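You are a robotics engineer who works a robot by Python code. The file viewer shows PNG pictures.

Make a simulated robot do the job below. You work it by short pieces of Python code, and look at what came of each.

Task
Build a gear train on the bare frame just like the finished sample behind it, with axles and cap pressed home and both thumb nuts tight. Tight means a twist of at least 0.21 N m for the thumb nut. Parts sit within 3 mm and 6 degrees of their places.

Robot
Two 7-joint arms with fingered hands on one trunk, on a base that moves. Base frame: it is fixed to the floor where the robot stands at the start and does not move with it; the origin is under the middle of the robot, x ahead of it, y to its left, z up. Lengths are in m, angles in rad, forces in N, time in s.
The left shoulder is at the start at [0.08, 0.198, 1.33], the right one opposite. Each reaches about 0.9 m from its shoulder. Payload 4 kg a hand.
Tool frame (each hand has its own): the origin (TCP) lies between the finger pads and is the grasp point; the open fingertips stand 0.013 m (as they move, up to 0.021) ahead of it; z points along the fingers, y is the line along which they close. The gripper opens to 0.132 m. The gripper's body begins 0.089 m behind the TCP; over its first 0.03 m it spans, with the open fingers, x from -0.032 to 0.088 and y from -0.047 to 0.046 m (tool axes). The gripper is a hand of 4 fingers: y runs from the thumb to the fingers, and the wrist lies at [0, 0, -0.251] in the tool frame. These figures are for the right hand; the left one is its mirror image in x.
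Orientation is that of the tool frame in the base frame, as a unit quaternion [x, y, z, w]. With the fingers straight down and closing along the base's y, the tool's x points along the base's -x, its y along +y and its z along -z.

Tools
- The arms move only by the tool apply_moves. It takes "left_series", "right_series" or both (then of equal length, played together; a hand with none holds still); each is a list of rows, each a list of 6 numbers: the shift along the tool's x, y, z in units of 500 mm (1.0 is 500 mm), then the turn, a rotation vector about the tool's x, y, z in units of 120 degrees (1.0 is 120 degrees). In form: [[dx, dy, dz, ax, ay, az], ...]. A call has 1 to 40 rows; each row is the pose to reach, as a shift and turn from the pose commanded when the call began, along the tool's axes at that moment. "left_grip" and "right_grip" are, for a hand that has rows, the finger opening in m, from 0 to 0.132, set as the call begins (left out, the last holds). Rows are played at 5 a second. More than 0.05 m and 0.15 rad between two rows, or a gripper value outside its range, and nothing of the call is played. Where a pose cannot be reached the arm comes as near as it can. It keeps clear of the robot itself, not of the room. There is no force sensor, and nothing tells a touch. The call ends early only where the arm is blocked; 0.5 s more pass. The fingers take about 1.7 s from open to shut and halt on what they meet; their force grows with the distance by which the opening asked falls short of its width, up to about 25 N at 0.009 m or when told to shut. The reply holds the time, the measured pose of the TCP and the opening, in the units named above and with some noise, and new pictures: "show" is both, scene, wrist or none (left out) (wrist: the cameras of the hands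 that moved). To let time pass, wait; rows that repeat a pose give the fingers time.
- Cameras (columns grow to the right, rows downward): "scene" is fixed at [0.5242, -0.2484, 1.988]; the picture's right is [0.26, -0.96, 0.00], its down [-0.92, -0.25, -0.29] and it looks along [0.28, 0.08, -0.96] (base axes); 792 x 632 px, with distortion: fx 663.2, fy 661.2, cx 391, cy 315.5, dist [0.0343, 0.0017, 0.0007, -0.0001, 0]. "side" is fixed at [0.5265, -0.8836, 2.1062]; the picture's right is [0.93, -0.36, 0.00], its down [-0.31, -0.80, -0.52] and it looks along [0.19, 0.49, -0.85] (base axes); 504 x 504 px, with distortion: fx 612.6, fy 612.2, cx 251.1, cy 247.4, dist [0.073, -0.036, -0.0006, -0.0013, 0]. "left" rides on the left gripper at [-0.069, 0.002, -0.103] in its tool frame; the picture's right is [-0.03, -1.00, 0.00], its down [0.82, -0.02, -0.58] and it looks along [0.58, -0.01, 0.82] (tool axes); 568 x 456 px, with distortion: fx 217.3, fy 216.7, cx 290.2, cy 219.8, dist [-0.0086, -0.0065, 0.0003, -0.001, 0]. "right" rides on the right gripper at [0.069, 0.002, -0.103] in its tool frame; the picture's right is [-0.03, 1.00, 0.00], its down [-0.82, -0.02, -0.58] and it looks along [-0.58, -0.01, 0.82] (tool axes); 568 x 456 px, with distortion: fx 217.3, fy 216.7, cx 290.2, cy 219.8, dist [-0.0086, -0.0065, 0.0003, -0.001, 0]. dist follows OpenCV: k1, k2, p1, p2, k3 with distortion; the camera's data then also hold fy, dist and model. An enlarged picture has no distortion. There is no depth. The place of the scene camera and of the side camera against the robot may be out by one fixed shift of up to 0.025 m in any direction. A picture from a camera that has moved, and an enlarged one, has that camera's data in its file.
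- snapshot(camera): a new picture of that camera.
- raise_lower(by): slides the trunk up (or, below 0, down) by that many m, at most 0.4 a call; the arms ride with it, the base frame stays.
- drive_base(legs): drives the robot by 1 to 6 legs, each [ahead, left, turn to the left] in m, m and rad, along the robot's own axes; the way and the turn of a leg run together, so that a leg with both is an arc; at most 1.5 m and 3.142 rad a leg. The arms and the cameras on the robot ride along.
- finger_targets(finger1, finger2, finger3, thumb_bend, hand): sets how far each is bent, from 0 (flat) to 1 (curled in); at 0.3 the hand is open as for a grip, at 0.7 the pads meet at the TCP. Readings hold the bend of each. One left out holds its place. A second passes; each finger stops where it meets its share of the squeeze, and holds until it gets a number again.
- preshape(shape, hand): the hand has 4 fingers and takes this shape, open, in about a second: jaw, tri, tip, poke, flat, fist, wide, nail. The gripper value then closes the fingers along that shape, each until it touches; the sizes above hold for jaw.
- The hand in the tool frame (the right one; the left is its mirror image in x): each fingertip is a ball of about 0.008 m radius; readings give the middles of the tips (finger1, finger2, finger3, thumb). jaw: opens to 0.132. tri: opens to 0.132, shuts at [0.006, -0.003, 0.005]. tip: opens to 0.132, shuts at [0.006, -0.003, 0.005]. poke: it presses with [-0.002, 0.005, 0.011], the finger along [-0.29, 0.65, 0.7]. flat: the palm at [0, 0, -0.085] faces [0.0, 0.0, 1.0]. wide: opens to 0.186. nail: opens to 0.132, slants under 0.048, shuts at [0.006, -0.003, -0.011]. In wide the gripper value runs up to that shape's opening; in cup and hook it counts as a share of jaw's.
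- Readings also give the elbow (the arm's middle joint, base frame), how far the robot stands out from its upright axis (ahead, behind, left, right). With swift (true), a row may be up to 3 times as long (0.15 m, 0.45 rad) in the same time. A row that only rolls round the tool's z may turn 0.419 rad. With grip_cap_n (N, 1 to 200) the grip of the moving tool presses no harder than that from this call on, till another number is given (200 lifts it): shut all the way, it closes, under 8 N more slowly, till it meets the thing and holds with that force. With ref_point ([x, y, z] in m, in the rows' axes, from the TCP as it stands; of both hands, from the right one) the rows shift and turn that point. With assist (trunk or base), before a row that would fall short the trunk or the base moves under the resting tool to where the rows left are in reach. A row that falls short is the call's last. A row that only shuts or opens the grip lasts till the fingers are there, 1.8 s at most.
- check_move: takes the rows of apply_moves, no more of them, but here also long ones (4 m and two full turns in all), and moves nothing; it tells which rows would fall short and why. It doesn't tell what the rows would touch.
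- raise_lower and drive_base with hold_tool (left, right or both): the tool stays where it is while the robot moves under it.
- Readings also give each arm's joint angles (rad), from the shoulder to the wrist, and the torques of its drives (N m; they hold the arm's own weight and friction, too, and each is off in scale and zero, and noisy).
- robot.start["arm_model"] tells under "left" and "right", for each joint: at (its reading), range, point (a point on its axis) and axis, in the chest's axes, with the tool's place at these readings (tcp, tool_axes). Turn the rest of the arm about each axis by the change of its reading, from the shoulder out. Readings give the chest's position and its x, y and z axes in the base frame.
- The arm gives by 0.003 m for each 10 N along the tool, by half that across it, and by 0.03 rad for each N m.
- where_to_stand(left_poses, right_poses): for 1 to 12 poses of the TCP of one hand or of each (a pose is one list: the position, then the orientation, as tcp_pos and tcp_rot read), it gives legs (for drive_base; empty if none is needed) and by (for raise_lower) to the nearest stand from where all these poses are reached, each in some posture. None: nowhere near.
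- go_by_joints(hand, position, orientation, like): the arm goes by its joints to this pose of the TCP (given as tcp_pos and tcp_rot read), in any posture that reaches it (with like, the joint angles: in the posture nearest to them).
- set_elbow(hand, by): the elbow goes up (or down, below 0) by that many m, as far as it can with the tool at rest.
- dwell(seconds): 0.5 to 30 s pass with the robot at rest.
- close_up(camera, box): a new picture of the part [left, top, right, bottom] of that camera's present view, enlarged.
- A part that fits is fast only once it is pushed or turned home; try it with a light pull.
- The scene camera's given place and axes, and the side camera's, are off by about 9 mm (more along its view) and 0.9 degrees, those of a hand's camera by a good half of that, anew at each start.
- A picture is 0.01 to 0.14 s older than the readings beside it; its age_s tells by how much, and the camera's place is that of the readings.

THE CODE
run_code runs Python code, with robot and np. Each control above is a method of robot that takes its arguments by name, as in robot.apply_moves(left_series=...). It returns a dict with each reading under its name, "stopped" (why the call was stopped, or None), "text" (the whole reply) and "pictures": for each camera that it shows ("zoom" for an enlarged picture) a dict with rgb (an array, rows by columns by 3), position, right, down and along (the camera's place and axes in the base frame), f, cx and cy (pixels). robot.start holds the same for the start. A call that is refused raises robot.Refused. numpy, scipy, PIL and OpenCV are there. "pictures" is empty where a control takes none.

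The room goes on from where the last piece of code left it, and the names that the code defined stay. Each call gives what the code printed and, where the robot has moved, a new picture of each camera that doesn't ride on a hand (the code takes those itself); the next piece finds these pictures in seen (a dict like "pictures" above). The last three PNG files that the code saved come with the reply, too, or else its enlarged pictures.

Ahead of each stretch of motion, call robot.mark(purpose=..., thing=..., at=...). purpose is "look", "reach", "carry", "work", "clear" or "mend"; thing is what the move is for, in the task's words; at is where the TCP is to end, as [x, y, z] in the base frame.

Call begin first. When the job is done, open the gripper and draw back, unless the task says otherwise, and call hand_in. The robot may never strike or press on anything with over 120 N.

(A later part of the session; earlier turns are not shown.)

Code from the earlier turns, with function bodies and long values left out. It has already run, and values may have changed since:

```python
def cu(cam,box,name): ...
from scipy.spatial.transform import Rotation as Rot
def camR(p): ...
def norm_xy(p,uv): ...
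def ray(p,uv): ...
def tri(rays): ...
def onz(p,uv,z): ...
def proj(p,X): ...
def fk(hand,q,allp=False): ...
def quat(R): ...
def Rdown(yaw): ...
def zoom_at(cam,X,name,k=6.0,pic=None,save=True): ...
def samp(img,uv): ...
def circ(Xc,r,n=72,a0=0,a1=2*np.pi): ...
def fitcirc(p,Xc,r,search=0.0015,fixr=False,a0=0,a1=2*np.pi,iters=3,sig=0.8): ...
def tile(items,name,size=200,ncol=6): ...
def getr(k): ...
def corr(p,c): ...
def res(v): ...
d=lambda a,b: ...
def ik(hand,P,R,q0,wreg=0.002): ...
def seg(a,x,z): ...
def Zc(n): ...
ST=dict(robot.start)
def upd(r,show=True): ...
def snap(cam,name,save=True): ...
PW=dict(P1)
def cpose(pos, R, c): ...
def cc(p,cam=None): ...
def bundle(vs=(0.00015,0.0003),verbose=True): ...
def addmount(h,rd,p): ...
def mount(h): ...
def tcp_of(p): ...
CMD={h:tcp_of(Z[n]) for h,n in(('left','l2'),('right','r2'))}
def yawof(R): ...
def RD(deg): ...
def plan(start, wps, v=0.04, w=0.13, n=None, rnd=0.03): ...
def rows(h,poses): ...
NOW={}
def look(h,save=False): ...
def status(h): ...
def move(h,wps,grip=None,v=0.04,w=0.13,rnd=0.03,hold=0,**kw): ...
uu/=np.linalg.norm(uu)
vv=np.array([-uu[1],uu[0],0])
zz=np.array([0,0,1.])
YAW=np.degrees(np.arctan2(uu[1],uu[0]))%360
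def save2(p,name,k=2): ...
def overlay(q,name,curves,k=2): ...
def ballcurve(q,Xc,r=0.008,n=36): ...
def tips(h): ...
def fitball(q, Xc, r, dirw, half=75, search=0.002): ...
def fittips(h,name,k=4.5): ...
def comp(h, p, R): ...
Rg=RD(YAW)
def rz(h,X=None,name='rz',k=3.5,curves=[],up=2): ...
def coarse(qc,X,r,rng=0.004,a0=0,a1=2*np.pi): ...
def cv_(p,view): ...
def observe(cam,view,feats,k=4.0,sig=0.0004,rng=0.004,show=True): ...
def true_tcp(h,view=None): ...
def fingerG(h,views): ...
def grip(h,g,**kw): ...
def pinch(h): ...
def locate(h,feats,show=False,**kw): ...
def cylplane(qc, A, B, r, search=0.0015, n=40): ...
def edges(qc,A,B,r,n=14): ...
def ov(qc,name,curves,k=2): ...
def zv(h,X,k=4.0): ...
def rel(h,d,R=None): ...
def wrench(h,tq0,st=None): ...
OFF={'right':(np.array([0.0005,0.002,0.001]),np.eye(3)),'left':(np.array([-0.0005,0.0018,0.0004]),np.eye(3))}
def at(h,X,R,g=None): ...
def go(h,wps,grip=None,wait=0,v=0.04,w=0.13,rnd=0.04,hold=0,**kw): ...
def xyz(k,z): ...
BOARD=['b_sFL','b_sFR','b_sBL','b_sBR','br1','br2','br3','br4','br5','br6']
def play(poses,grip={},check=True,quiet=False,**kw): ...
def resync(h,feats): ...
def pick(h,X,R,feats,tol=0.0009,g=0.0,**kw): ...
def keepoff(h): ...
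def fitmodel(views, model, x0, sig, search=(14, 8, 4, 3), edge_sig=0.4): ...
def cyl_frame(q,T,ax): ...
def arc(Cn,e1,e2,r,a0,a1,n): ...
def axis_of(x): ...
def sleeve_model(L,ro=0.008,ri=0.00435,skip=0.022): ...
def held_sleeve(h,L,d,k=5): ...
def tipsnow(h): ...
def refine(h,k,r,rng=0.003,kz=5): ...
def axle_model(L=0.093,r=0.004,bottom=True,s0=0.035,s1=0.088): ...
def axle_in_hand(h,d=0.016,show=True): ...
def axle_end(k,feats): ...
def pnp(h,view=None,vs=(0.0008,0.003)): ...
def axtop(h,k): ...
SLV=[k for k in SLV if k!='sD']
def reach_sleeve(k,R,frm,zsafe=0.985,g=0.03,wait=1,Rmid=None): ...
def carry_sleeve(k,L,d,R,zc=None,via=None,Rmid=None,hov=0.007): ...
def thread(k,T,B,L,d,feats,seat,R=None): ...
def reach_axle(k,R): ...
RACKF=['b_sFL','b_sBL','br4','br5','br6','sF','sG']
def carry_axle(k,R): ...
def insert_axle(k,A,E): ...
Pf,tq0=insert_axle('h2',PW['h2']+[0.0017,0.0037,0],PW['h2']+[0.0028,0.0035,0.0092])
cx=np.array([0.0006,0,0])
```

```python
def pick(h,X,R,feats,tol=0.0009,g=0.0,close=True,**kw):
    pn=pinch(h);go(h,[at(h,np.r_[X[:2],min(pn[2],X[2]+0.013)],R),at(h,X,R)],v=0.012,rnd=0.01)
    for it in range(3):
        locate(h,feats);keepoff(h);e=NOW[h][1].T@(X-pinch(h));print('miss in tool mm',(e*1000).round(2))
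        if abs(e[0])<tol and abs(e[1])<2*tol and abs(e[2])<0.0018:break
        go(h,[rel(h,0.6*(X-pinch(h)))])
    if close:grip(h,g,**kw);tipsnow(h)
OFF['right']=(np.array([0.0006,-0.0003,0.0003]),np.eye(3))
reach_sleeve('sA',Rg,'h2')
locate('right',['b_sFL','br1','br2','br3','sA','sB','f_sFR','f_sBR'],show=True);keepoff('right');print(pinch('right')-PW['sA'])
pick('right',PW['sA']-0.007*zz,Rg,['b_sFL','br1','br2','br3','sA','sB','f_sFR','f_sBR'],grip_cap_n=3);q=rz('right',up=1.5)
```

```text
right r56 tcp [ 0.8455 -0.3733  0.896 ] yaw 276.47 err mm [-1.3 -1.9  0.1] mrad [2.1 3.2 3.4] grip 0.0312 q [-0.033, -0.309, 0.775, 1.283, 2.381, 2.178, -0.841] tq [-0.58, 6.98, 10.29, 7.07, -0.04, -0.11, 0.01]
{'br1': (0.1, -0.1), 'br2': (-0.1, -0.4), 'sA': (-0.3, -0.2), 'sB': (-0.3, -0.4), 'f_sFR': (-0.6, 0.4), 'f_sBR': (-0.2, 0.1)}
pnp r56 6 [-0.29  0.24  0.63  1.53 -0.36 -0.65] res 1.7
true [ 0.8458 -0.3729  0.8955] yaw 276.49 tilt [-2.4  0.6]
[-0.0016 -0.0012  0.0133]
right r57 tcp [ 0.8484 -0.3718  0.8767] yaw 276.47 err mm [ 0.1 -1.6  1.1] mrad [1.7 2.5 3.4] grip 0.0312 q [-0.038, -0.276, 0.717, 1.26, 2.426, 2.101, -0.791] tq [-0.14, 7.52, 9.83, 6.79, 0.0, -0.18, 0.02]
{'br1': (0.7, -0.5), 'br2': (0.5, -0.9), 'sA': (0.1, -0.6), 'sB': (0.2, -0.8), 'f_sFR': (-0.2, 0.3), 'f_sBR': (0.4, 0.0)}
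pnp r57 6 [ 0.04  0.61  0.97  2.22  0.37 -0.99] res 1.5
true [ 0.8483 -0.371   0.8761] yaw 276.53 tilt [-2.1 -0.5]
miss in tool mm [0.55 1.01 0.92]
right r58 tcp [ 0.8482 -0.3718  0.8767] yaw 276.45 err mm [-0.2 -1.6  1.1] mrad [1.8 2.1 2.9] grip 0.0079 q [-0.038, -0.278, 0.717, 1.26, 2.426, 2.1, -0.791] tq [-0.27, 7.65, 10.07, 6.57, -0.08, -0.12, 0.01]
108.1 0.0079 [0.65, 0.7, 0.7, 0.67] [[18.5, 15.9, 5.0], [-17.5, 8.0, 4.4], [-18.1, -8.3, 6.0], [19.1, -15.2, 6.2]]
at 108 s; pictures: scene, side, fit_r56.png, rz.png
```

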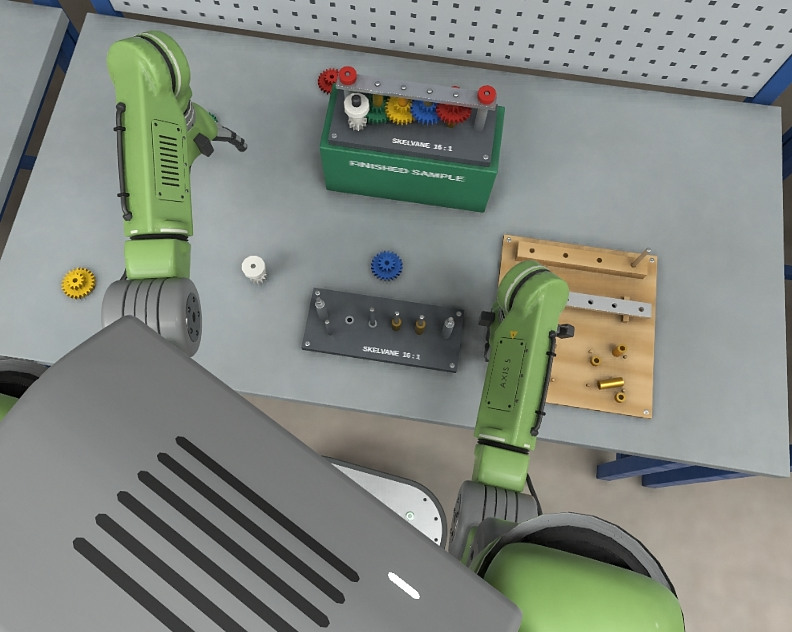

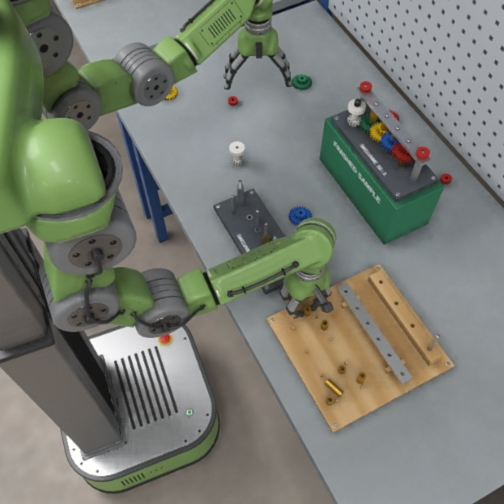

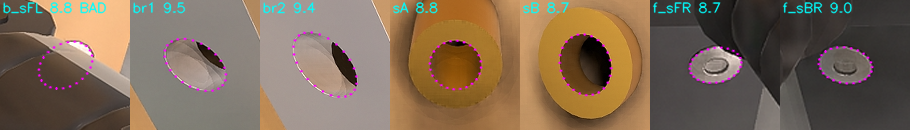

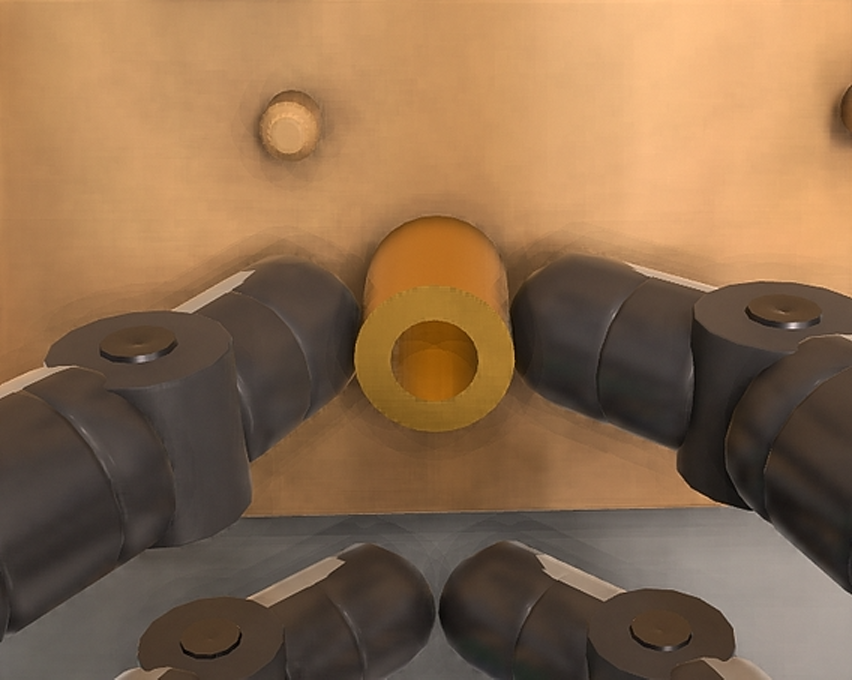

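```python
def firstlift(L,d,feats):
    robot.mark(purpose='carry',thing='spacer sleeve',at=list(NOW['right'][0]+0.004*zz));z0=pinch('right')[2]
    play({'right':[CMD['right']]*2+[rel('right',0.002*zz),rel('right',0.005*zz)]});tipsnow('right');locate('right',feats);keepoff('right')
    T,B=held_sleeve('right',L,d);o=NOW['right'][1].T@(T-pinch('right'))*1000;print('in tool',o.round(2),'bottom',B);return T,B,o
def carry_sleeve(k,L,d,R,zc=None,via=None,Rmid=None,hov=0.007):
    robot.mark(purpose='carry',thing='spacer sleeve',at=list(at('right',xyz(k,0.95),R)[0]))
    pn=pinch('right');R0=CMD['right'][1];zc=zc or 0.9586+0.013+max(L-d,0.009);dd=PW[k]-pn;dd[2]=0
    mid=xyz(pn+dd*0.3,zc) if via is None else xyz(via,zc)
    go('right',[at('right',xyz(pn,max(pn[2]+0.05,zc-0.02)),R0),at('right',mid,R if Rmid is None else Rmid),at('right',xyz(k,zc),R),at('right',xyz(k,0.9484+hov+max(L-d,0.007)),R)],v=0.035,rnd=0.03);tipsnow('right')
T,B,o=firstlift(0.020,0.006,['br1','br2','sB','f_sFR','f_sBR'])
assert B[2]>0.862 and abs(o[0])<1.6
carry_sleeve('h2',0.020,0.006,Rg);SLV.remove('sA')
locate('right',['t3','white','f_sBL','f_sFL','h2'],show=True);keepoff('right');T,B=held_sleeve('right',0.020,0.006);print('B-axle top',(B-PW['t2'])*1000,'T',(T-PW['h2'])*1000)
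```

```text
right r59 tcp [ 0.8482 -0.3724  0.8802] yaw 276.42 err mm [-0.1 -2.2 -0.3] mrad [2.2 0.3 2.5] grip 0.0087 q [-0.04, -0.283, 0.728, 1.265, 2.417, 2.117, -0.799] tq [-0.56, 7.53, 10.13, 6.49, -0.16, 0.02, -0.01]
109.2 0.0087 [0.66, 0.71, 0.71, 0.67] [[18.5, 15.9, 5.0], [-17.4, 6.4, 3.5], [-17.6, -7.3, 4.3], [19.2, -12.7, 4.8]]
{'br1': (0.3, -1.6), 'br2': (0.0, -1.7), 'sB': (0.1, -1.6)}
pnp r59 3 [-0.    1.59  1.08  3.35  0.37 -1.18] res 0.6
true [ 0.8481 -0.3708  0.88  ] yaw 276.49 tilt [ 0.4 -1.1]
top-pinch [-1.46 -0.73  6.12] tilt deg [0.5 0.1] res 0.22
in tool [ 0.56  1.53 -6.12] bottom [ 0.848  -0.3901  0.8639]
right r60 tcp [ 0.8235 -0.1315  0.9732] yaw 276.42 err mm [-1.3 -1.6  1.1] mrad [-2.   0.5  2.4] grip 0.0086 q [-0.644, -0.063, 0.784, 1.201, 2.169, 2.484, -0.442] tq [-0.37, 10.24, 11.24, 6.5, -0.04, -0.13, -0.02]
112.1 0.0086 [0.66, 0.71, 0.71, 0.67] [[18.5, 15.9, 5.0], [-17.4, 6.4, 3.5], [-17.6, -7.3, 4.3], [19.2, -12.7, 4.8]]
{'t3': (-1.3, -2.4), 'white': (-0.8, -0.5), 'f_sBL': (-0.9, -1.6), 'f_sFL': (-1.6, -1.6), 'h2': (-1.2, -2.3)}
pnp r60 5 [-1.62  0.72  2.64 -2.04  1.08 -0.29] res 0.5
true [ 0.8248 -0.1291  0.9716] yaw 276.47 tilt [-1.4 -0.1]
top-pinch [-1.31 -0.79  6.02] tilt deg [0.7 0.1] res 0.23
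B-axle top [-1.2617  0.5761  7.0323] T [ -1.0085   0.6174 107.1307]
at 112 s; pictures: scene, side, fit_r60.png, z_right.png
```

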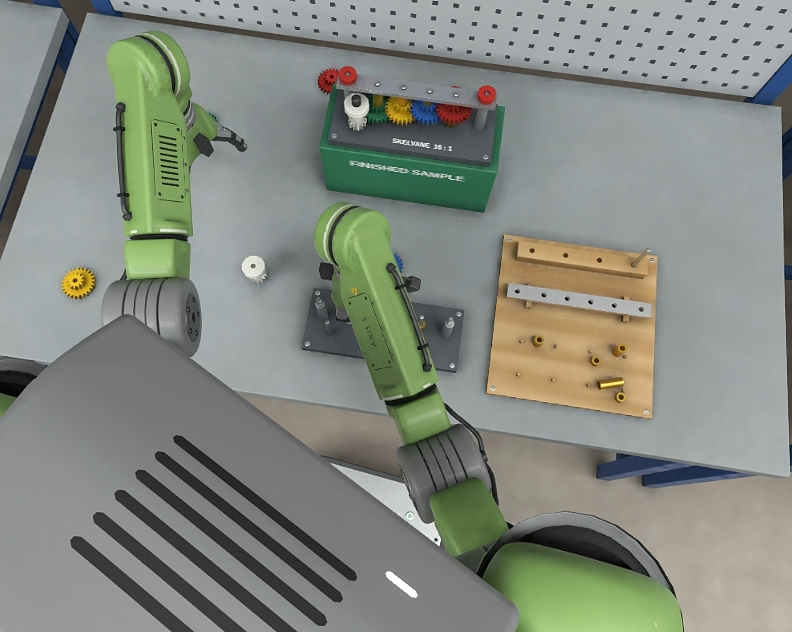

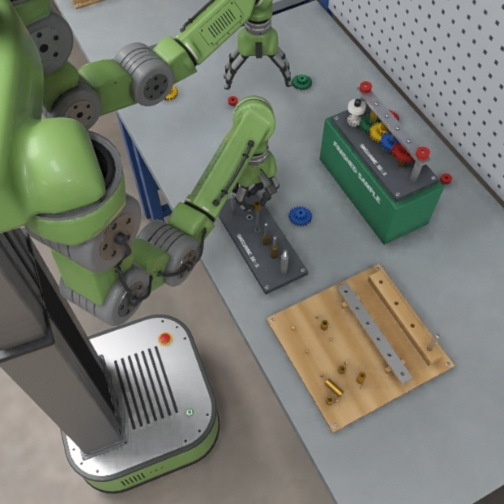

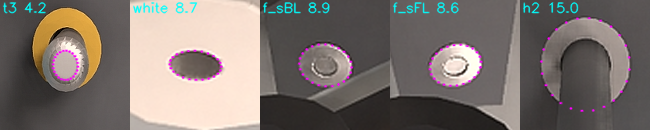

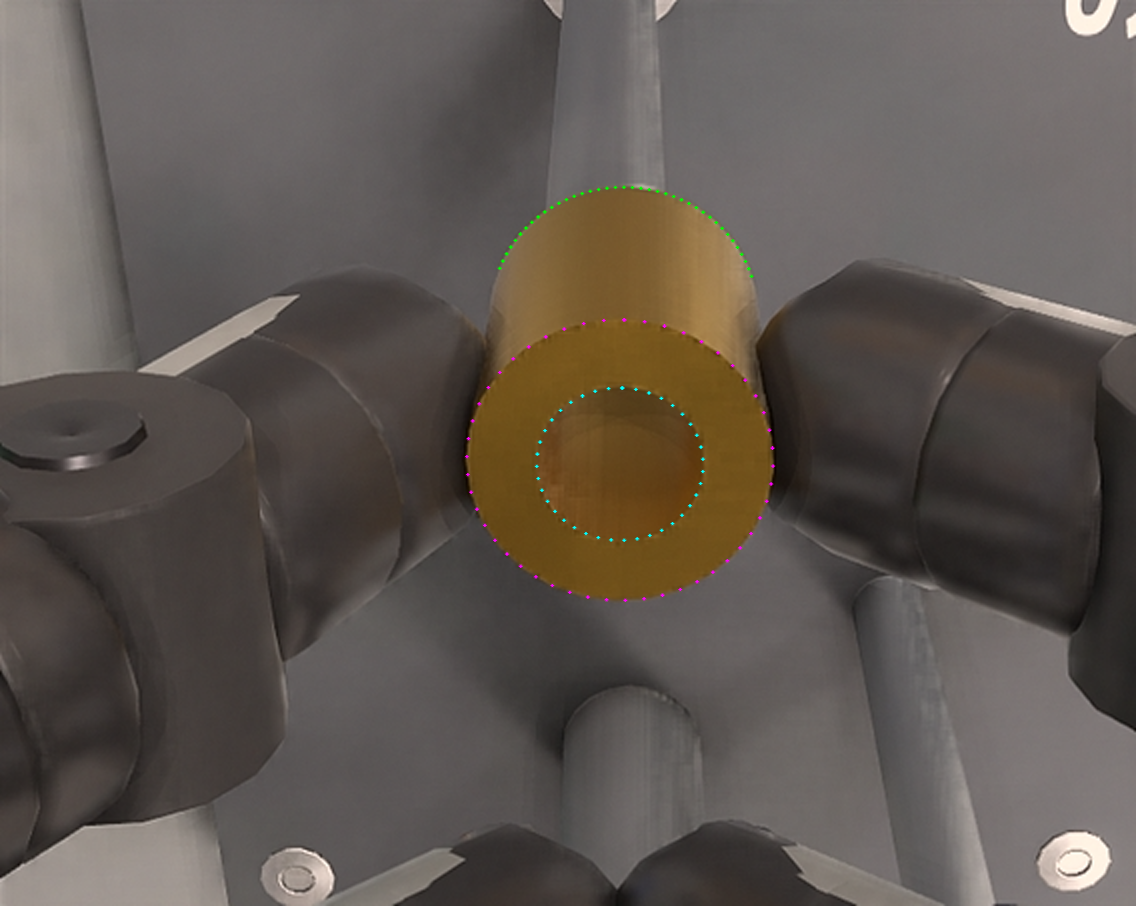

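```python
thread('h2',T,B,0.020,0.006,['t3','white','f_sBL','f_sFL','h2'],0.0)
R2=RD(YAW-19)
robot.mark(purpose='reach',thing='axle',at=list(at('right',PW['ax4']-0.016*zz,R2)[0]))
pn=pinch('right');go('right',[at('right',xyz(pn,0.985),Rg),at('right',xyz(PW['ax4']-0.05*vv,0.99),R2),at('right',xyz('ax4',0.968),R2)],grip=0.056,wait=1,grip_cap_n=7)
locate('right',BOARD+SLV,show=True);keepoff('right');refine('right','ax4',0.0022);tipsnow('right')
```

```text
right r61 tcp [ 0.825  -0.1309  0.9548] yaw 276.46 err mm [-1.1 -0.5 -1.3] mrad [-1.2  1.4  3.2] grip 0.0086 q [-0.639, -0.047, 0.724, 1.211, 2.222, 2.416, -0.396] tq [-0.02, 10.72, 11.2, 6.6, -0.01, -0.11, 0.05]
113.4 0.0086 [0.66, 0.71, 0.71, 0.67] [[18.0, 14.9, 4.5], [-17.4, 6.4, 3.5], [-17.6, -7.3, 4.3], [19.2, -12.7, 4.8]]
{'t3': (-1.4, -0.8), 'white': (-1.3, -2.5), 'h2': (-1.4, -1.1)}
pnp r61 3 [-1.4   0.29  0.1  -3.04  0.12 -1.03] res 0.4
true [ 0.8263 -0.1302  0.9551] yaw 276.51 tilt [-1.2  1.9]
top-pinch [-1.27 -0.97  6.03] tilt deg [ 1.  -1.7] res 0.25
B-axle top [ 0.2 -0.1 -9.5] T [ 0.6 -0.7 90.6]
right r62 tcp [ 0.8258 -0.1308  0.8856] yaw 276.44 err mm [ 0.2 -0.9 -1.1] mrad [0.  1.8 2.9] grip 0.0086 q [-0.637, 0.023, 0.513, 1.183, 2.409, 2.128, -0.208] tq [0.07, 10.55, 10.9, 7.19, -0.23, -0.4, 0.02]
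115.0 0.0086 [0.66, 0.71, 0.71, 0.67] [[18.4, 16.1, 4.7], [-17.4, 6.4, 3.5], [-17.6, -7.3, 4.3], [19.2, -12.7, 4.8]]
right r63 tcp [ 1.0541 -0.5507  0.9711] yaw 257.27 err mm [ 0.8 -0.7 -0.2] mrad [ 0.7  6.5 -0.1] grip 0.0557 q [0.279, 0.843, 0.204, 0.532, 2.519, 1.925, -0.681] tq [-0.72, 18.38, 12.38, 6.93, -0.16, 0.08, 0.01]
{'b_sBL': (-0.8, -0.2), 'b_sBR': (-1.0, -0.2), 'br1': (-3.3, -3.6), 'br2': (-1.0, 0.2), 'br4': (-2.9, -2.8), 'br5': (-1.0, -0.1), 'br6': (-0.9, -0.2), 'sF': (-1.2, -0.1), 'sG': (-1.2, -0.1)}
drop br4
drop br1
pnp r63 7 [-0.53  0.25  0.3  -0.28 -1.06 -1.16] res 0.9
true [ 1.0549 -0.5505  0.971 ] yaw 257.29 tilt [-5.   0.6]
ax4 moved [0.13 0.51 0.  ] r 2.4 0.09
121.1 0.0557 [0.53, 0.53, 0.53, 0.53] [[18.3, 36.1, 4.8], [-17.4, 36.4, 4.2], [-18.2, -35.9, 4.9], [18.7, -36.4, 5.4]]
at 121 s; pictures: scene, side, z_right.png, fit_r63.png
```

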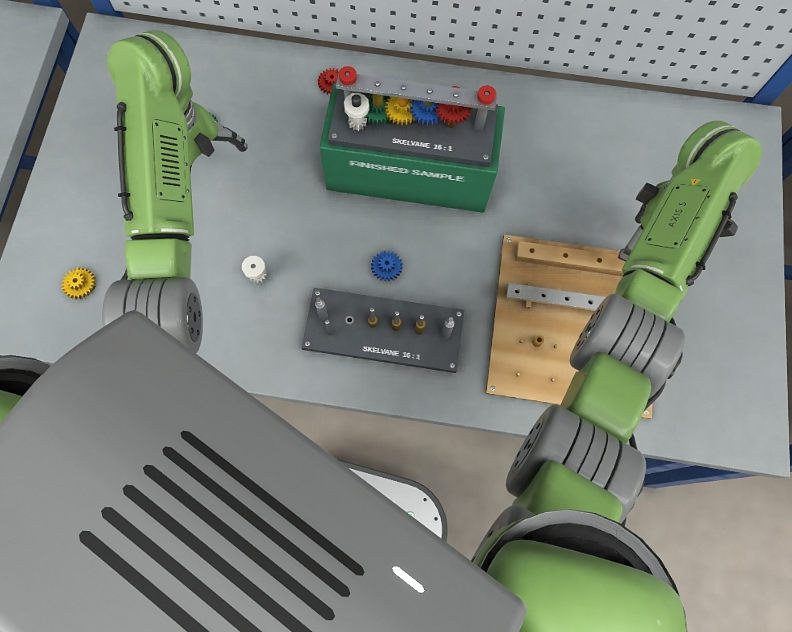

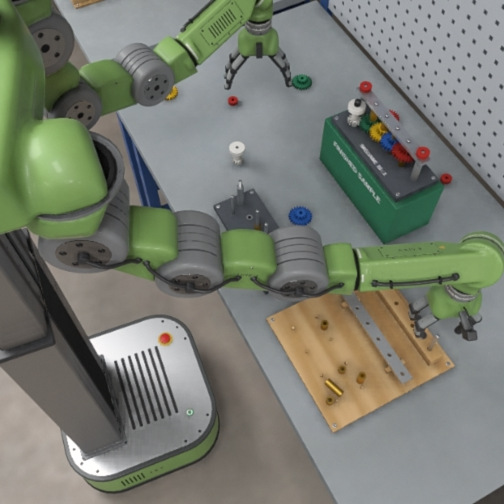

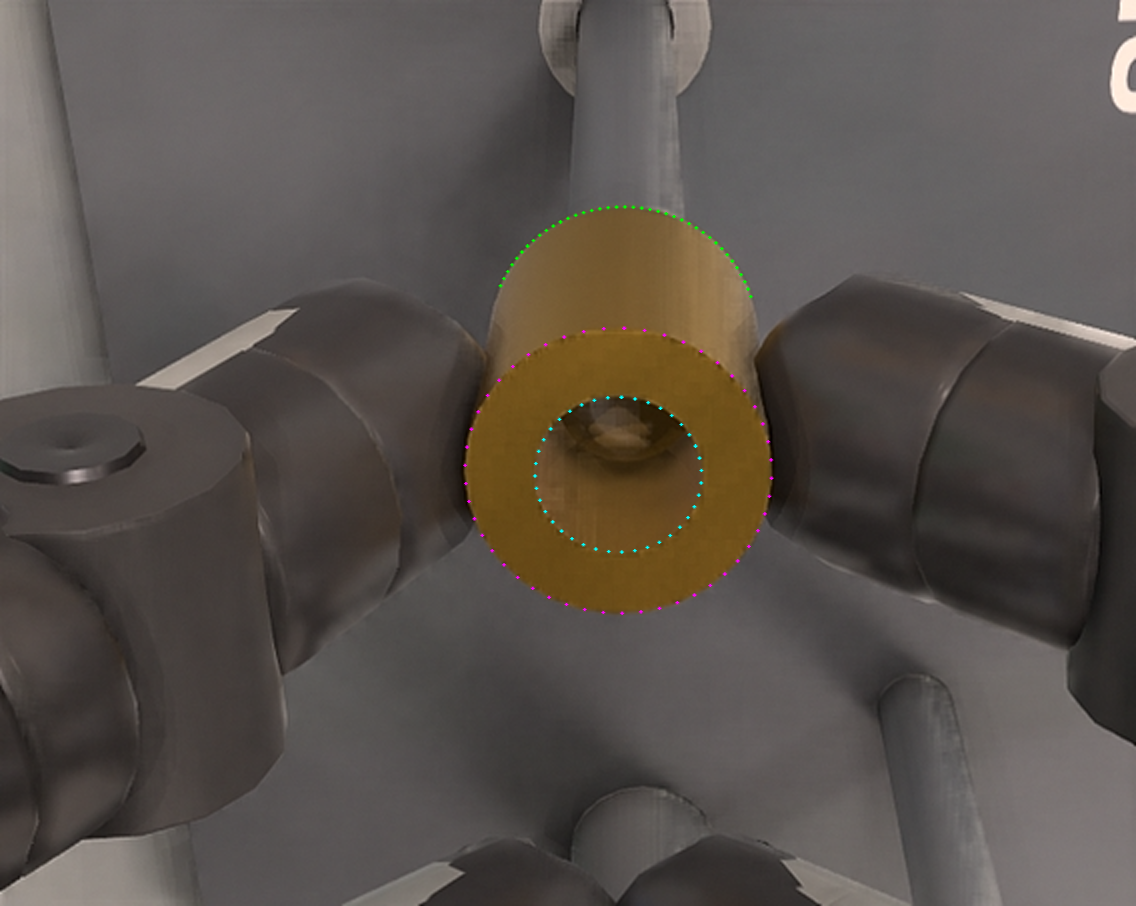

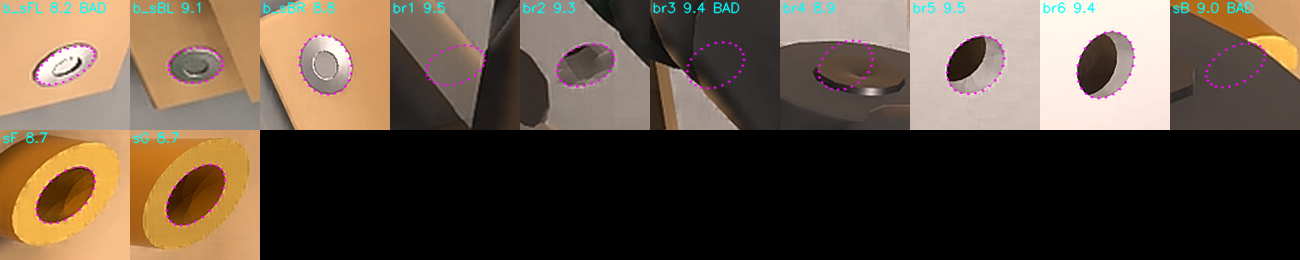

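```python
PW['ax4']=PW['ax4']-[0.00013,0.00051,0]
F4=['b_sBL','b_sBR','br5','br6','sF','sG']
pick('right',PW['ax4']-0.016*zz,R2,F4,tol=0.0006,close=False)
q=zv('right',pinch('right'),5);ov(q,'z_right',[circ(PW['ax4'],0.00214,20),circ(PW['ax4']-0.003*zz,0.004,30)],1.5)
```

```text
right r64 tcp [ 1.054  -0.5506  0.9383] yaw 257.26 err mm [ 1.8 -1.2 -0.5] mrad [-0.8  4.9 -0.3] grip 0.0557 q [0.278, 0.906, 0.086, 0.483, 2.588, 1.778, -0.609] tq [-0.56, 19.29, 11.54, 6.39, 0.02, -0.14, 0.04]
{'b_sBL': (1.1, -1.3), 'b_sBR': (0.9, -1.2), 'br5': (0.8, -1.0), 'br6': (0.8, -1.0), 'sF': (0.6, -1.0), 'sG': (0.5, -0.9)}
pnp r64 6 [ 1.06  0.23  0.7  -1.86  0.62 -0.34] res 0.9
true [ 1.0531 -0.5495  0.938 ] yaw 257.30 tilt [-4.8  1. ]
miss in tool mm [ 0.13 -0.65 -0.6 ]
at 123 s; pictures: scene, side, z_right.png
```

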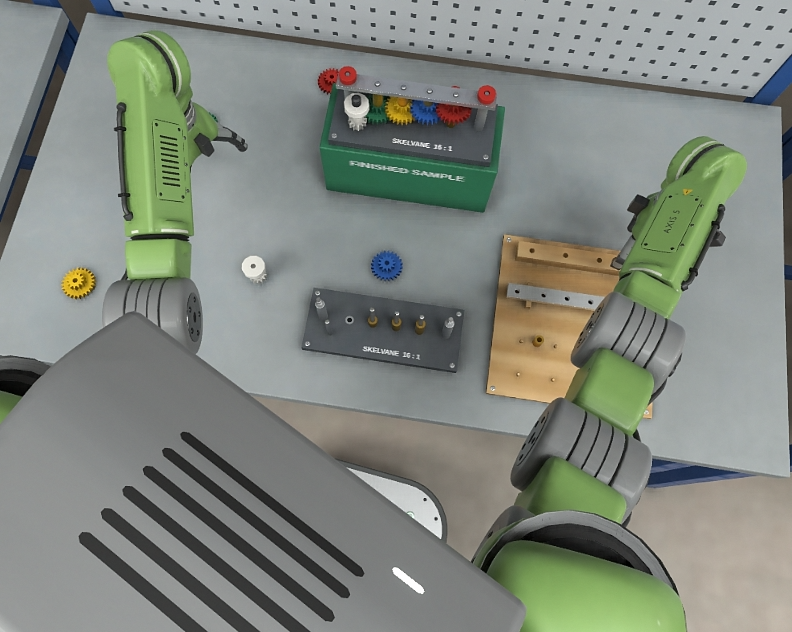

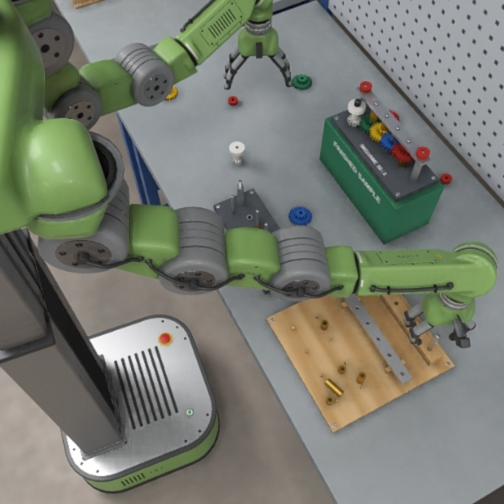

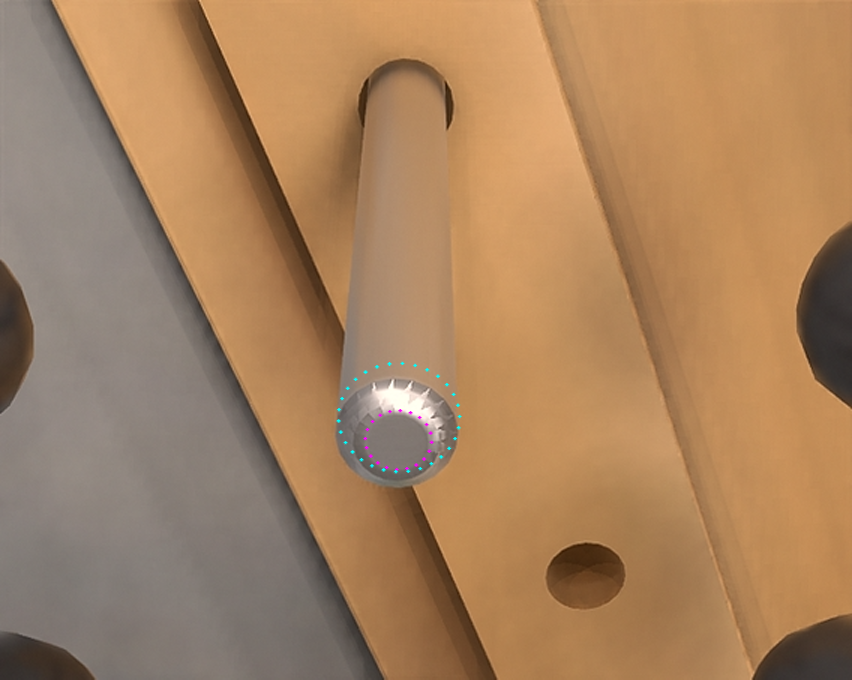

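```python
upd(robot.finger_targets(finger1=0.705,thumb_bend=0.705,hand='right'));tipsnow('right');look('right')
robot.mark(purpose='carry',thing='axle',at=list(at('right',xyz('h1',0.958),R2)[0]))
play({'right':[CMD['right'],rel('right',0.003*zz),rel('right',0.007*zz)]});tipsnow('right');locate('right',F4);keepoff('right')
q=zv('right',pinch('right'),5);ov(q,'z_right',[circ(pinch('right')+0.0155*zz,0.00214,20)],1.5)
```

```text
124.6 0.0137 [0.62, 0.53, 0.53, 0.69] [[18.2, 20.0, 7.0], [-17.4, 36.4, 4.2], [-18.2, -35.9, 4.9], [18.7, -9.5, 4.4]]
right r66 tcp [ 1.0503 -0.5507  0.9456] yaw 257.33 err mm [-1.8 -1.3 -0.3] mrad [1.1 4.6 1. ] grip 0.0067 q [0.279, 0.862, 0.134, 0.517, 2.564, 1.833, -0.635] tq [-0.05, 19.28, 12.33, 6.38, 0.04, -0.14, 0.07]
125.7 0.0067 [0.66, 0.53, 0.53, 0.7] [[18.2, 12.6, 7.4], [-17.4, 36.4, 4.2], [-18.2, -35.9, 4.9], [18.0, -8.6, 5.7]]
{'b_sBR': (-0.6, -0.9), 'br5': (-0.7, -0.9), 'br6': (-0.6, -0.9), 'sF': (-0.7, -1.1), 'sG': (-0.7, -1.0)}
pnp r66 5 [-0.41  0.51  0.46 -2.   -0.46  0.9 ] res 0.6
true [ 1.051  -0.5499  0.9456] yaw 257.27 tilt [-4.3  3.1]
at 126 s; pictures: scene, side, z_right.png
```

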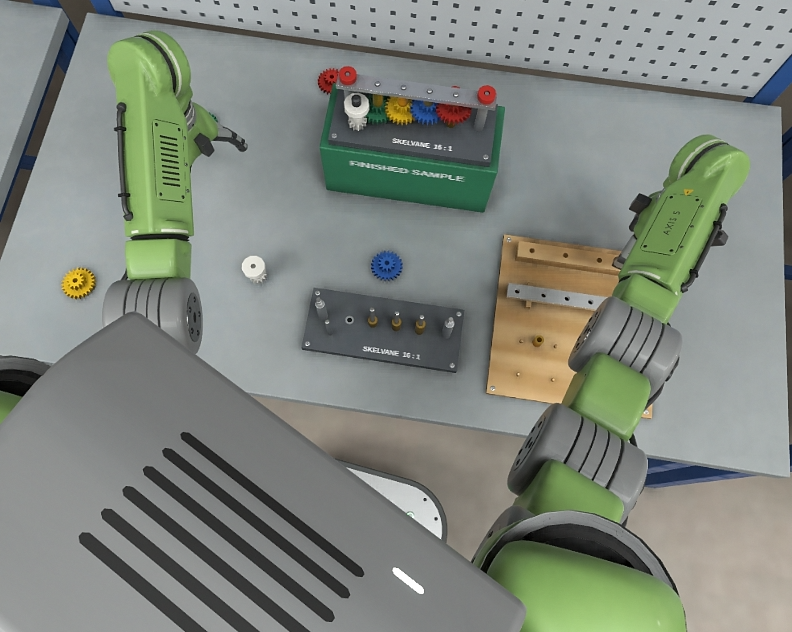

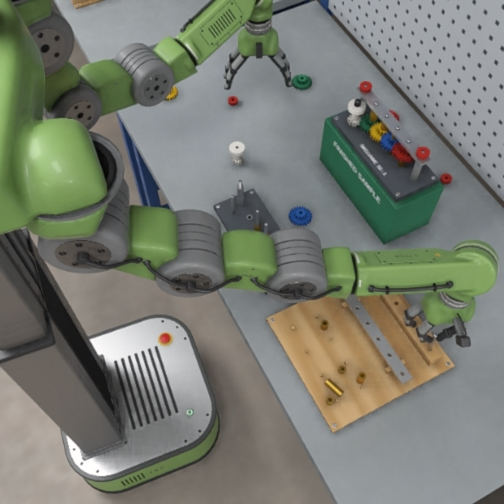

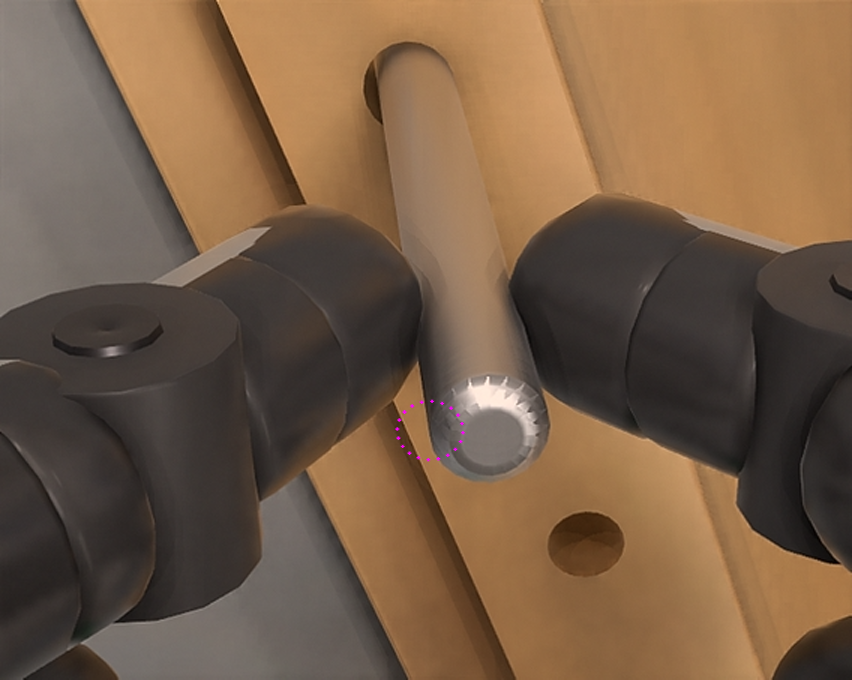

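```python
play({'right':[rel('right',t*zz) for t in(0.005,0.012,0.022,0.032)]});tipsnow('right');locate('right',F4+['br2']);keepoff('right')
def axle_fit(h,x0,k=4.5):
    pp=pinch(h);q=zv(h,pp-0.035*zz,k);m=axle_model()
    x,e=fitmodel([q],m,x0,np.array([0.001,0.001,0.0005,0.03,0.03]),search=(14,10,6,4,3));ov(q,'z_right',m(x,q),1.5)
    print('top-pinch',((x[:3]-pp)*1000).round(2),'tilt',np.degrees(x[3:]).round(2),e);return x,q
pp=pinch('right');yt=NOW['right'][1][:,1]
x,q=axle_fit('right',np.r_[pp+0.0155*zz+0.003*yt,0.06*yt[:2]])
```

```text
right r67 tcp [ 1.0516 -0.5512  0.9775] yaw 257.27 err mm [-0.6 -1.8 -0.4] mrad [-0.6  3.1 -0.2] grip 0.0064 q [0.279, 0.805, 0.246, 0.56, 2.496, 1.97, -0.705] tq [-0.17, 18.31, 12.37, 6.98, -0.13, -0.05, -0.02]
127.0 0.0064 [0.66, 0.53, 0.53, 0.7] [[18.2, 12.6, 7.4], [-17.4, 36.4, 4.2], [-18.2, -35.9, 4.9], [17.6, -8.3, 5.3]]
{'b_sBL': (0.1, -1.1), 'b_sBR': (-0.1, -1.1), 'br5': (-0.3, -0.9), 'br6': (-0.3, -0.9), 'sF': (-0.3, -0.9), 'sG': (-0.4, -0.9)}
pnp r67 6 [-0.08  0.31  0.81 -1.72  1.07 -0.11] res 0.6
true [ 1.0517 -0.5503  0.9771] yaw 257.31 tilt [-3.5  1.2]
top-pinch [-4.07  0.27 15.22] tilt [-4.66  0.41] 0.3096875802667147
at 127 s; pictures: scene, side, z_right.png
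```

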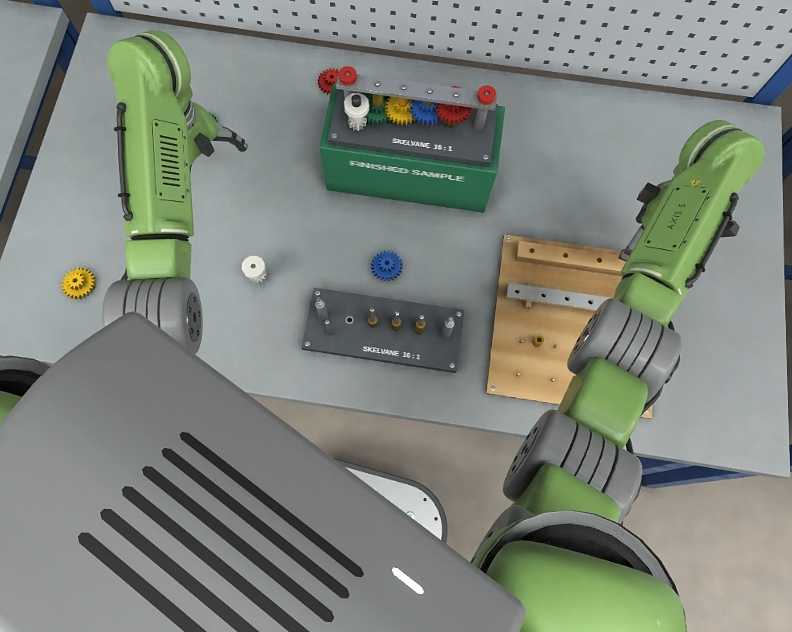

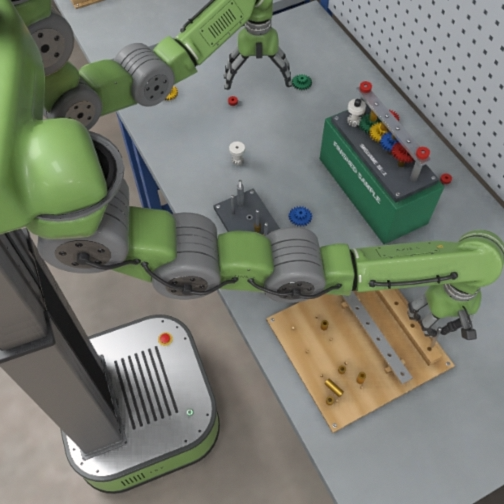

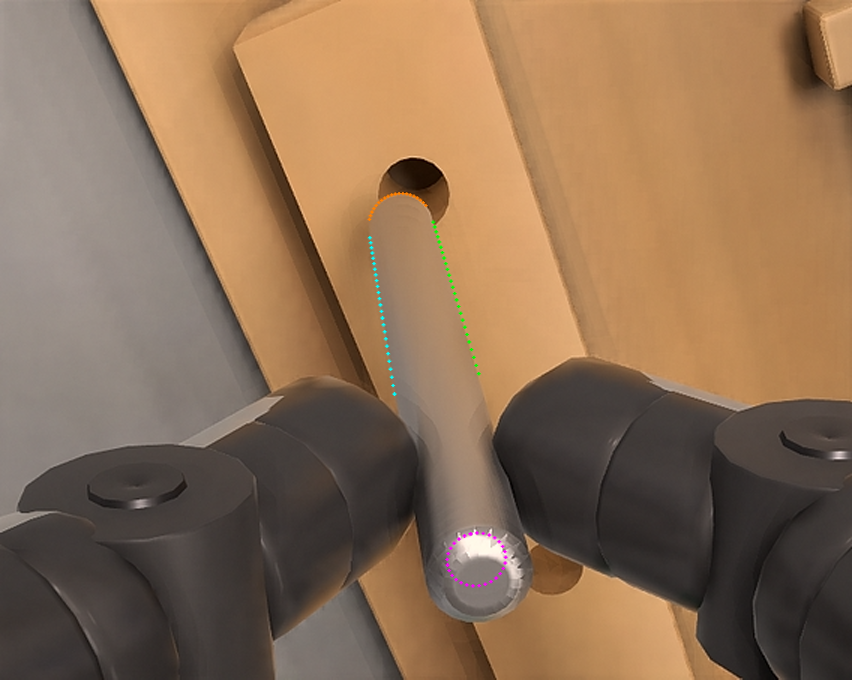

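```python
def axle_model(L=0.093,r=0.004,s0=0.035,s1=0.088):
    def m(x,q):
        T=x[:3];ax=axis_of(x);e1,e2,dist=cyl_frame(q,T,ax);al=np.arccos(r/dist);out=[arc(T-0.0012*ax,e1,e2,0.0038,np.pi-1.0,np.pi+1.0,24)]
        for sg in(1,-1):out.append(T+r*(np.cos(al)*e1+sg*np.sin(al)*e2)-np.outer(np.linspace(s0,s1,25),ax))
        out.append(arc(T-(L-0.0025)*ax,e1,e2,r,-1.1,1.1,20));return out
    return m
x,q=axle_fit('right',x+np.r_[-0.0012*NOW['right'][1][:,0],0,0.01])
def align(a,b):
    v=np.cross(a,b);s=np.linalg.norm(v);return Rot.from_rotvec(v/s*np.arctan2(s,a@b)).as_matrix() if s>1e-9 else np.eye(3)
P,R=NOW['right'];gE=R.T@(x[:3]-0.093*axis_of(x)-P);gT=R.T@(x[:3]-P);R3=align(axis_of(x),zz)@CMD['right'][1]
robot.mark(purpose='carry',thing='axle',at=list(at('right',xyz('h1',0.879),R3,gE)[0]))
go('right',[rel('right',0.015*zz),at('right',xyz(PW['h1']+0.08*vv+0.01*uu,0.918),R3,gE),at('right',xyz('h1',0.912),R3,gE),at('right',xyz('h1',0.88),R3,gE)],v=0.035);tipsnow('right')
locate('right',['h1','t2','white','f_sBL','f_sFL','h2'],show=True);keepoff('right');P,R=NOW['right'];a=R@(gT-gE)
x,q=axle_fit('right',np.r_[P+R@gT,a[:2]/a[2]]);E=x[:3]-0.093*axis_of(x);A=x[:3]-0.016*axis_of(x);print('E',(E-PW['h1'])*1000,'A',(A-PW['h1'])*1000)
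look('left');locate('left',['nut1','white','f_sBL','f_sFL','h1','h2','blue']);qc=zv('left',E+0.02*zz,6);ov(qc,'z_left',axle_model()(x,qc)+[circ(PW['h1'],0.0075,24)],1.5)
```

```text
top-pinch [-3.73  1.94 15.28] tilt [-4.4   1.48] 0.20223246937952266
right r68 tcp [ 0.8305 -0.0931  0.9598] yaw 257.16 err mm [ 1.4 -2.3 -0.7] mrad [ 3.2  2.9 -1.7] grip 0.0063 q [-0.661, 0.143, 0.585, 1.143, 2.255, 2.471, -0.052] tq [-0.01, 12.27, 11.16, 6.07, -0.09, 0.07, -0.04]
132.1 0.0063 [0.66, 0.53, 0.53, 0.7] [[18.2, 12.6, 7.4], [-17.4, 36.4, 4.2], [-18.2, -35.9, 4.9], [17.6, -8.3, 5.3]]
{'h1': (0.0, -1.2), 't2': (-0.0, -1.3), 'white': (0.0, -0.6), 'f_sBL': (0.1, -1.0), 'f_sFL': (-2.3, -4.3)}
drop f_sFL
pnp r68 4 [0.14 0.92 1.06 0.72 0.53 0.75] res 0.4
true [ 0.8305 -0.0918  0.9595] yaw 257.14 tilt [-80.5  28.6]
top-pinch [-2.48  1.64 15.47] tilt [-0.38 -0.1 ] 0.28261716386490576
E [ 2.3473  0.3054 11.3379] A [ 1.8311  0.1751 88.3361]
{'nut1': (-1.2, -1.3), 'white': (-1.3, -1.1), 'f_sBL': (-1.4, -1.2), 'f_sFL': (-1.4, -1.0), 'h1': (-1.5, -1.2), 'blue': (-1.5, -1.2)}
pnp l69 6 [ 0.77 -0.95 -1.09  0.82  0.63 -0.3 ] res 0.5
true [0.9499 0.1622 1.0299] yaw 251.88 tilt [ 2.  -2.6]
at 132 s; pictures: scene, side, fit_r68.png, z_right.png, z_left.png
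```

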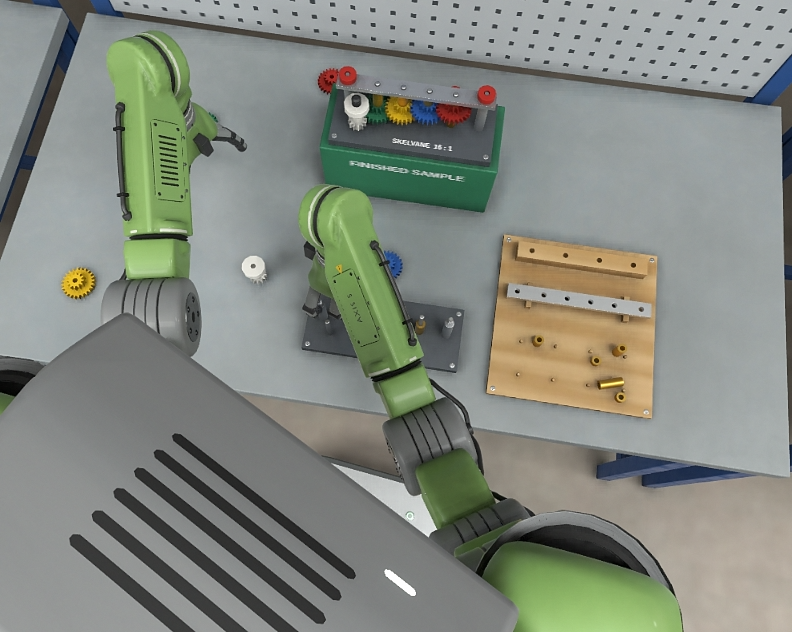

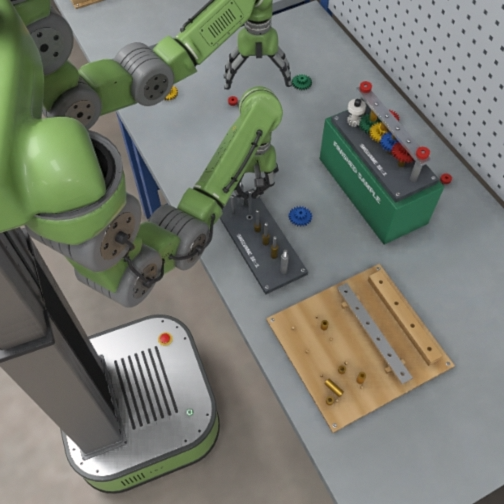

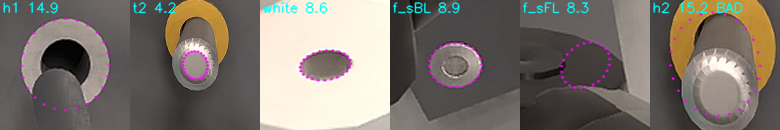

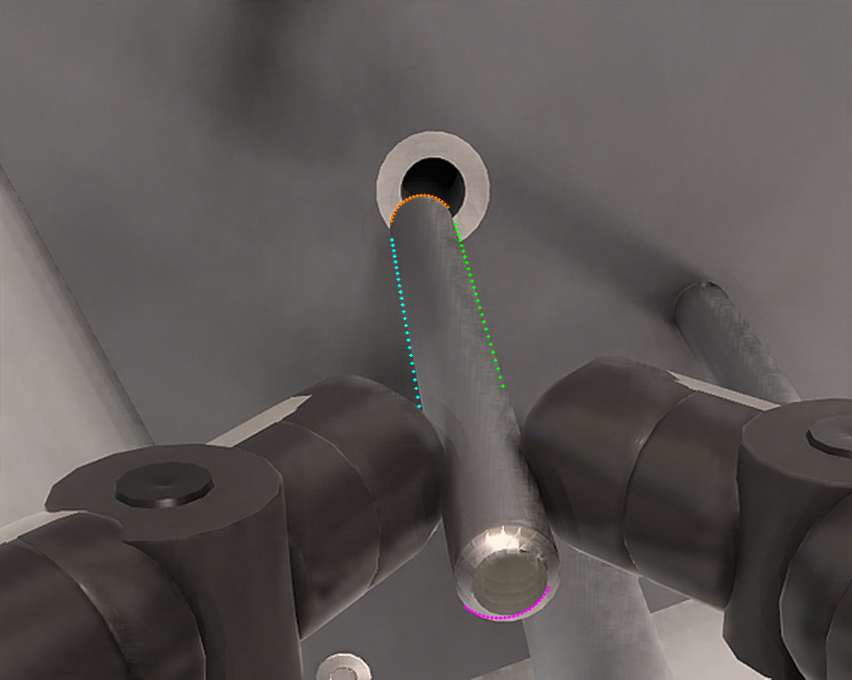

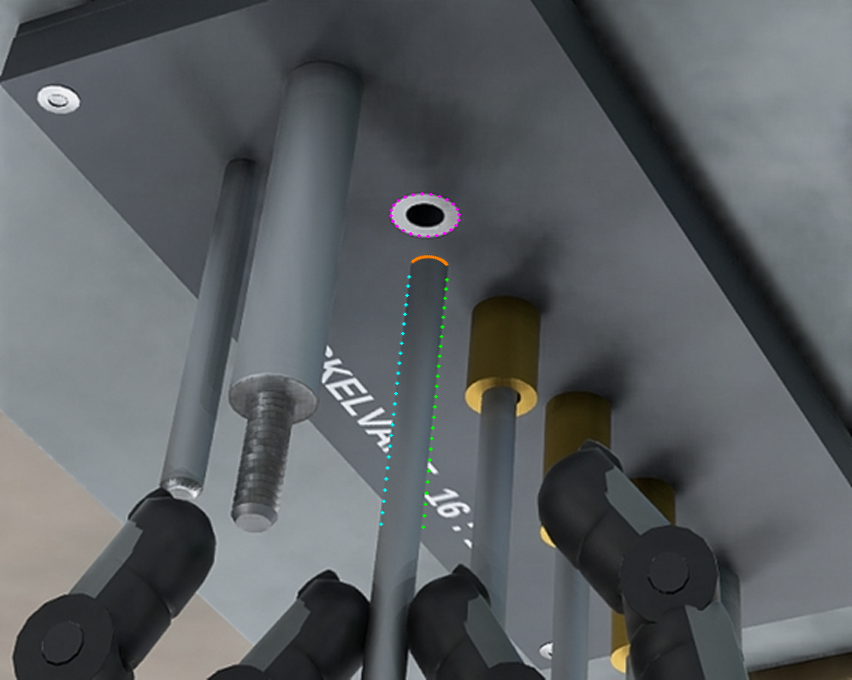

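```python
FO=np.array([0.0007,0.0005,-0.0028])
P,R=NOW['right'];sh=PW['h1']-A;sh[2]=-0.026
for t in ST['right_fingertips']:
    X=P+R@(np.array(t)+FO)+sh;print(((X-PW['h1'])*1000).round(1),'to pin',round(np.linalg.norm((X-PW['pin'])[:2])*1000,1),'to post',round(np.linalg.norm((X-PW['postL'])[:2])*1000,1))
Pf,tq0=insert_axle('h1',PW['h1']+(A-PW['h1'])*[0.8,0.8,1],PW['h1']+(E-PW['h1'])*[0.8,0.8,1])
locate('right',['h1','t2','white','f_sBL']);axtop('right','h1')
```

```text
[-10.1   0.9  61.5] to pin 32.9 to post 45.5
[-25.1  40.8  67.1] to pin 17.0 to post 20.5
[45.3 25.6 60.3] to pin 77.5 to post 54.6
[10.5 -3.2 61.9] to pin 51.3 to post 51.8
right r70 tcp [ 0.8282 -0.093   0.9419] yaw 257.08 err mm [ 0.7 -2.  -0.3] mrad [ 2.3  5.3 -3.1] grip 0.0063 q [-0.667, 0.152, 0.531, 1.152, 2.307, 2.4, 0.002] tq [0.1, 12.73, 11.11, 6.76, 0.05, -0.02, 0.04]
F [0.5 0.3 0.3]
133.4 0.0063 [0.66, 0.53, 0.53, 0.7] [[18.2, 12.6, 7.4], [-17.4, 36.4, 4.2], [-18.2, -35.9, 4.9], [17.6, -8.3, 5.3]]
{'h1': (0.1, -2.0), 't2': (0.1, -1.9), 'white': (0.0, -3.0), 'f_sBL': (0.1, -2.3)}
pnp r70 4 [ 0.62  1.5   0.67 -1.2   0.26 -0.63] res 0.4
true [ 0.828  -0.0912  0.9423] yaw 257.11 tilt [-81.4  29.5]
pinch [ 1.7 -0.9 71.7]
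at 133 s; pictures: scene, side, z_side.png, z_right.png
```

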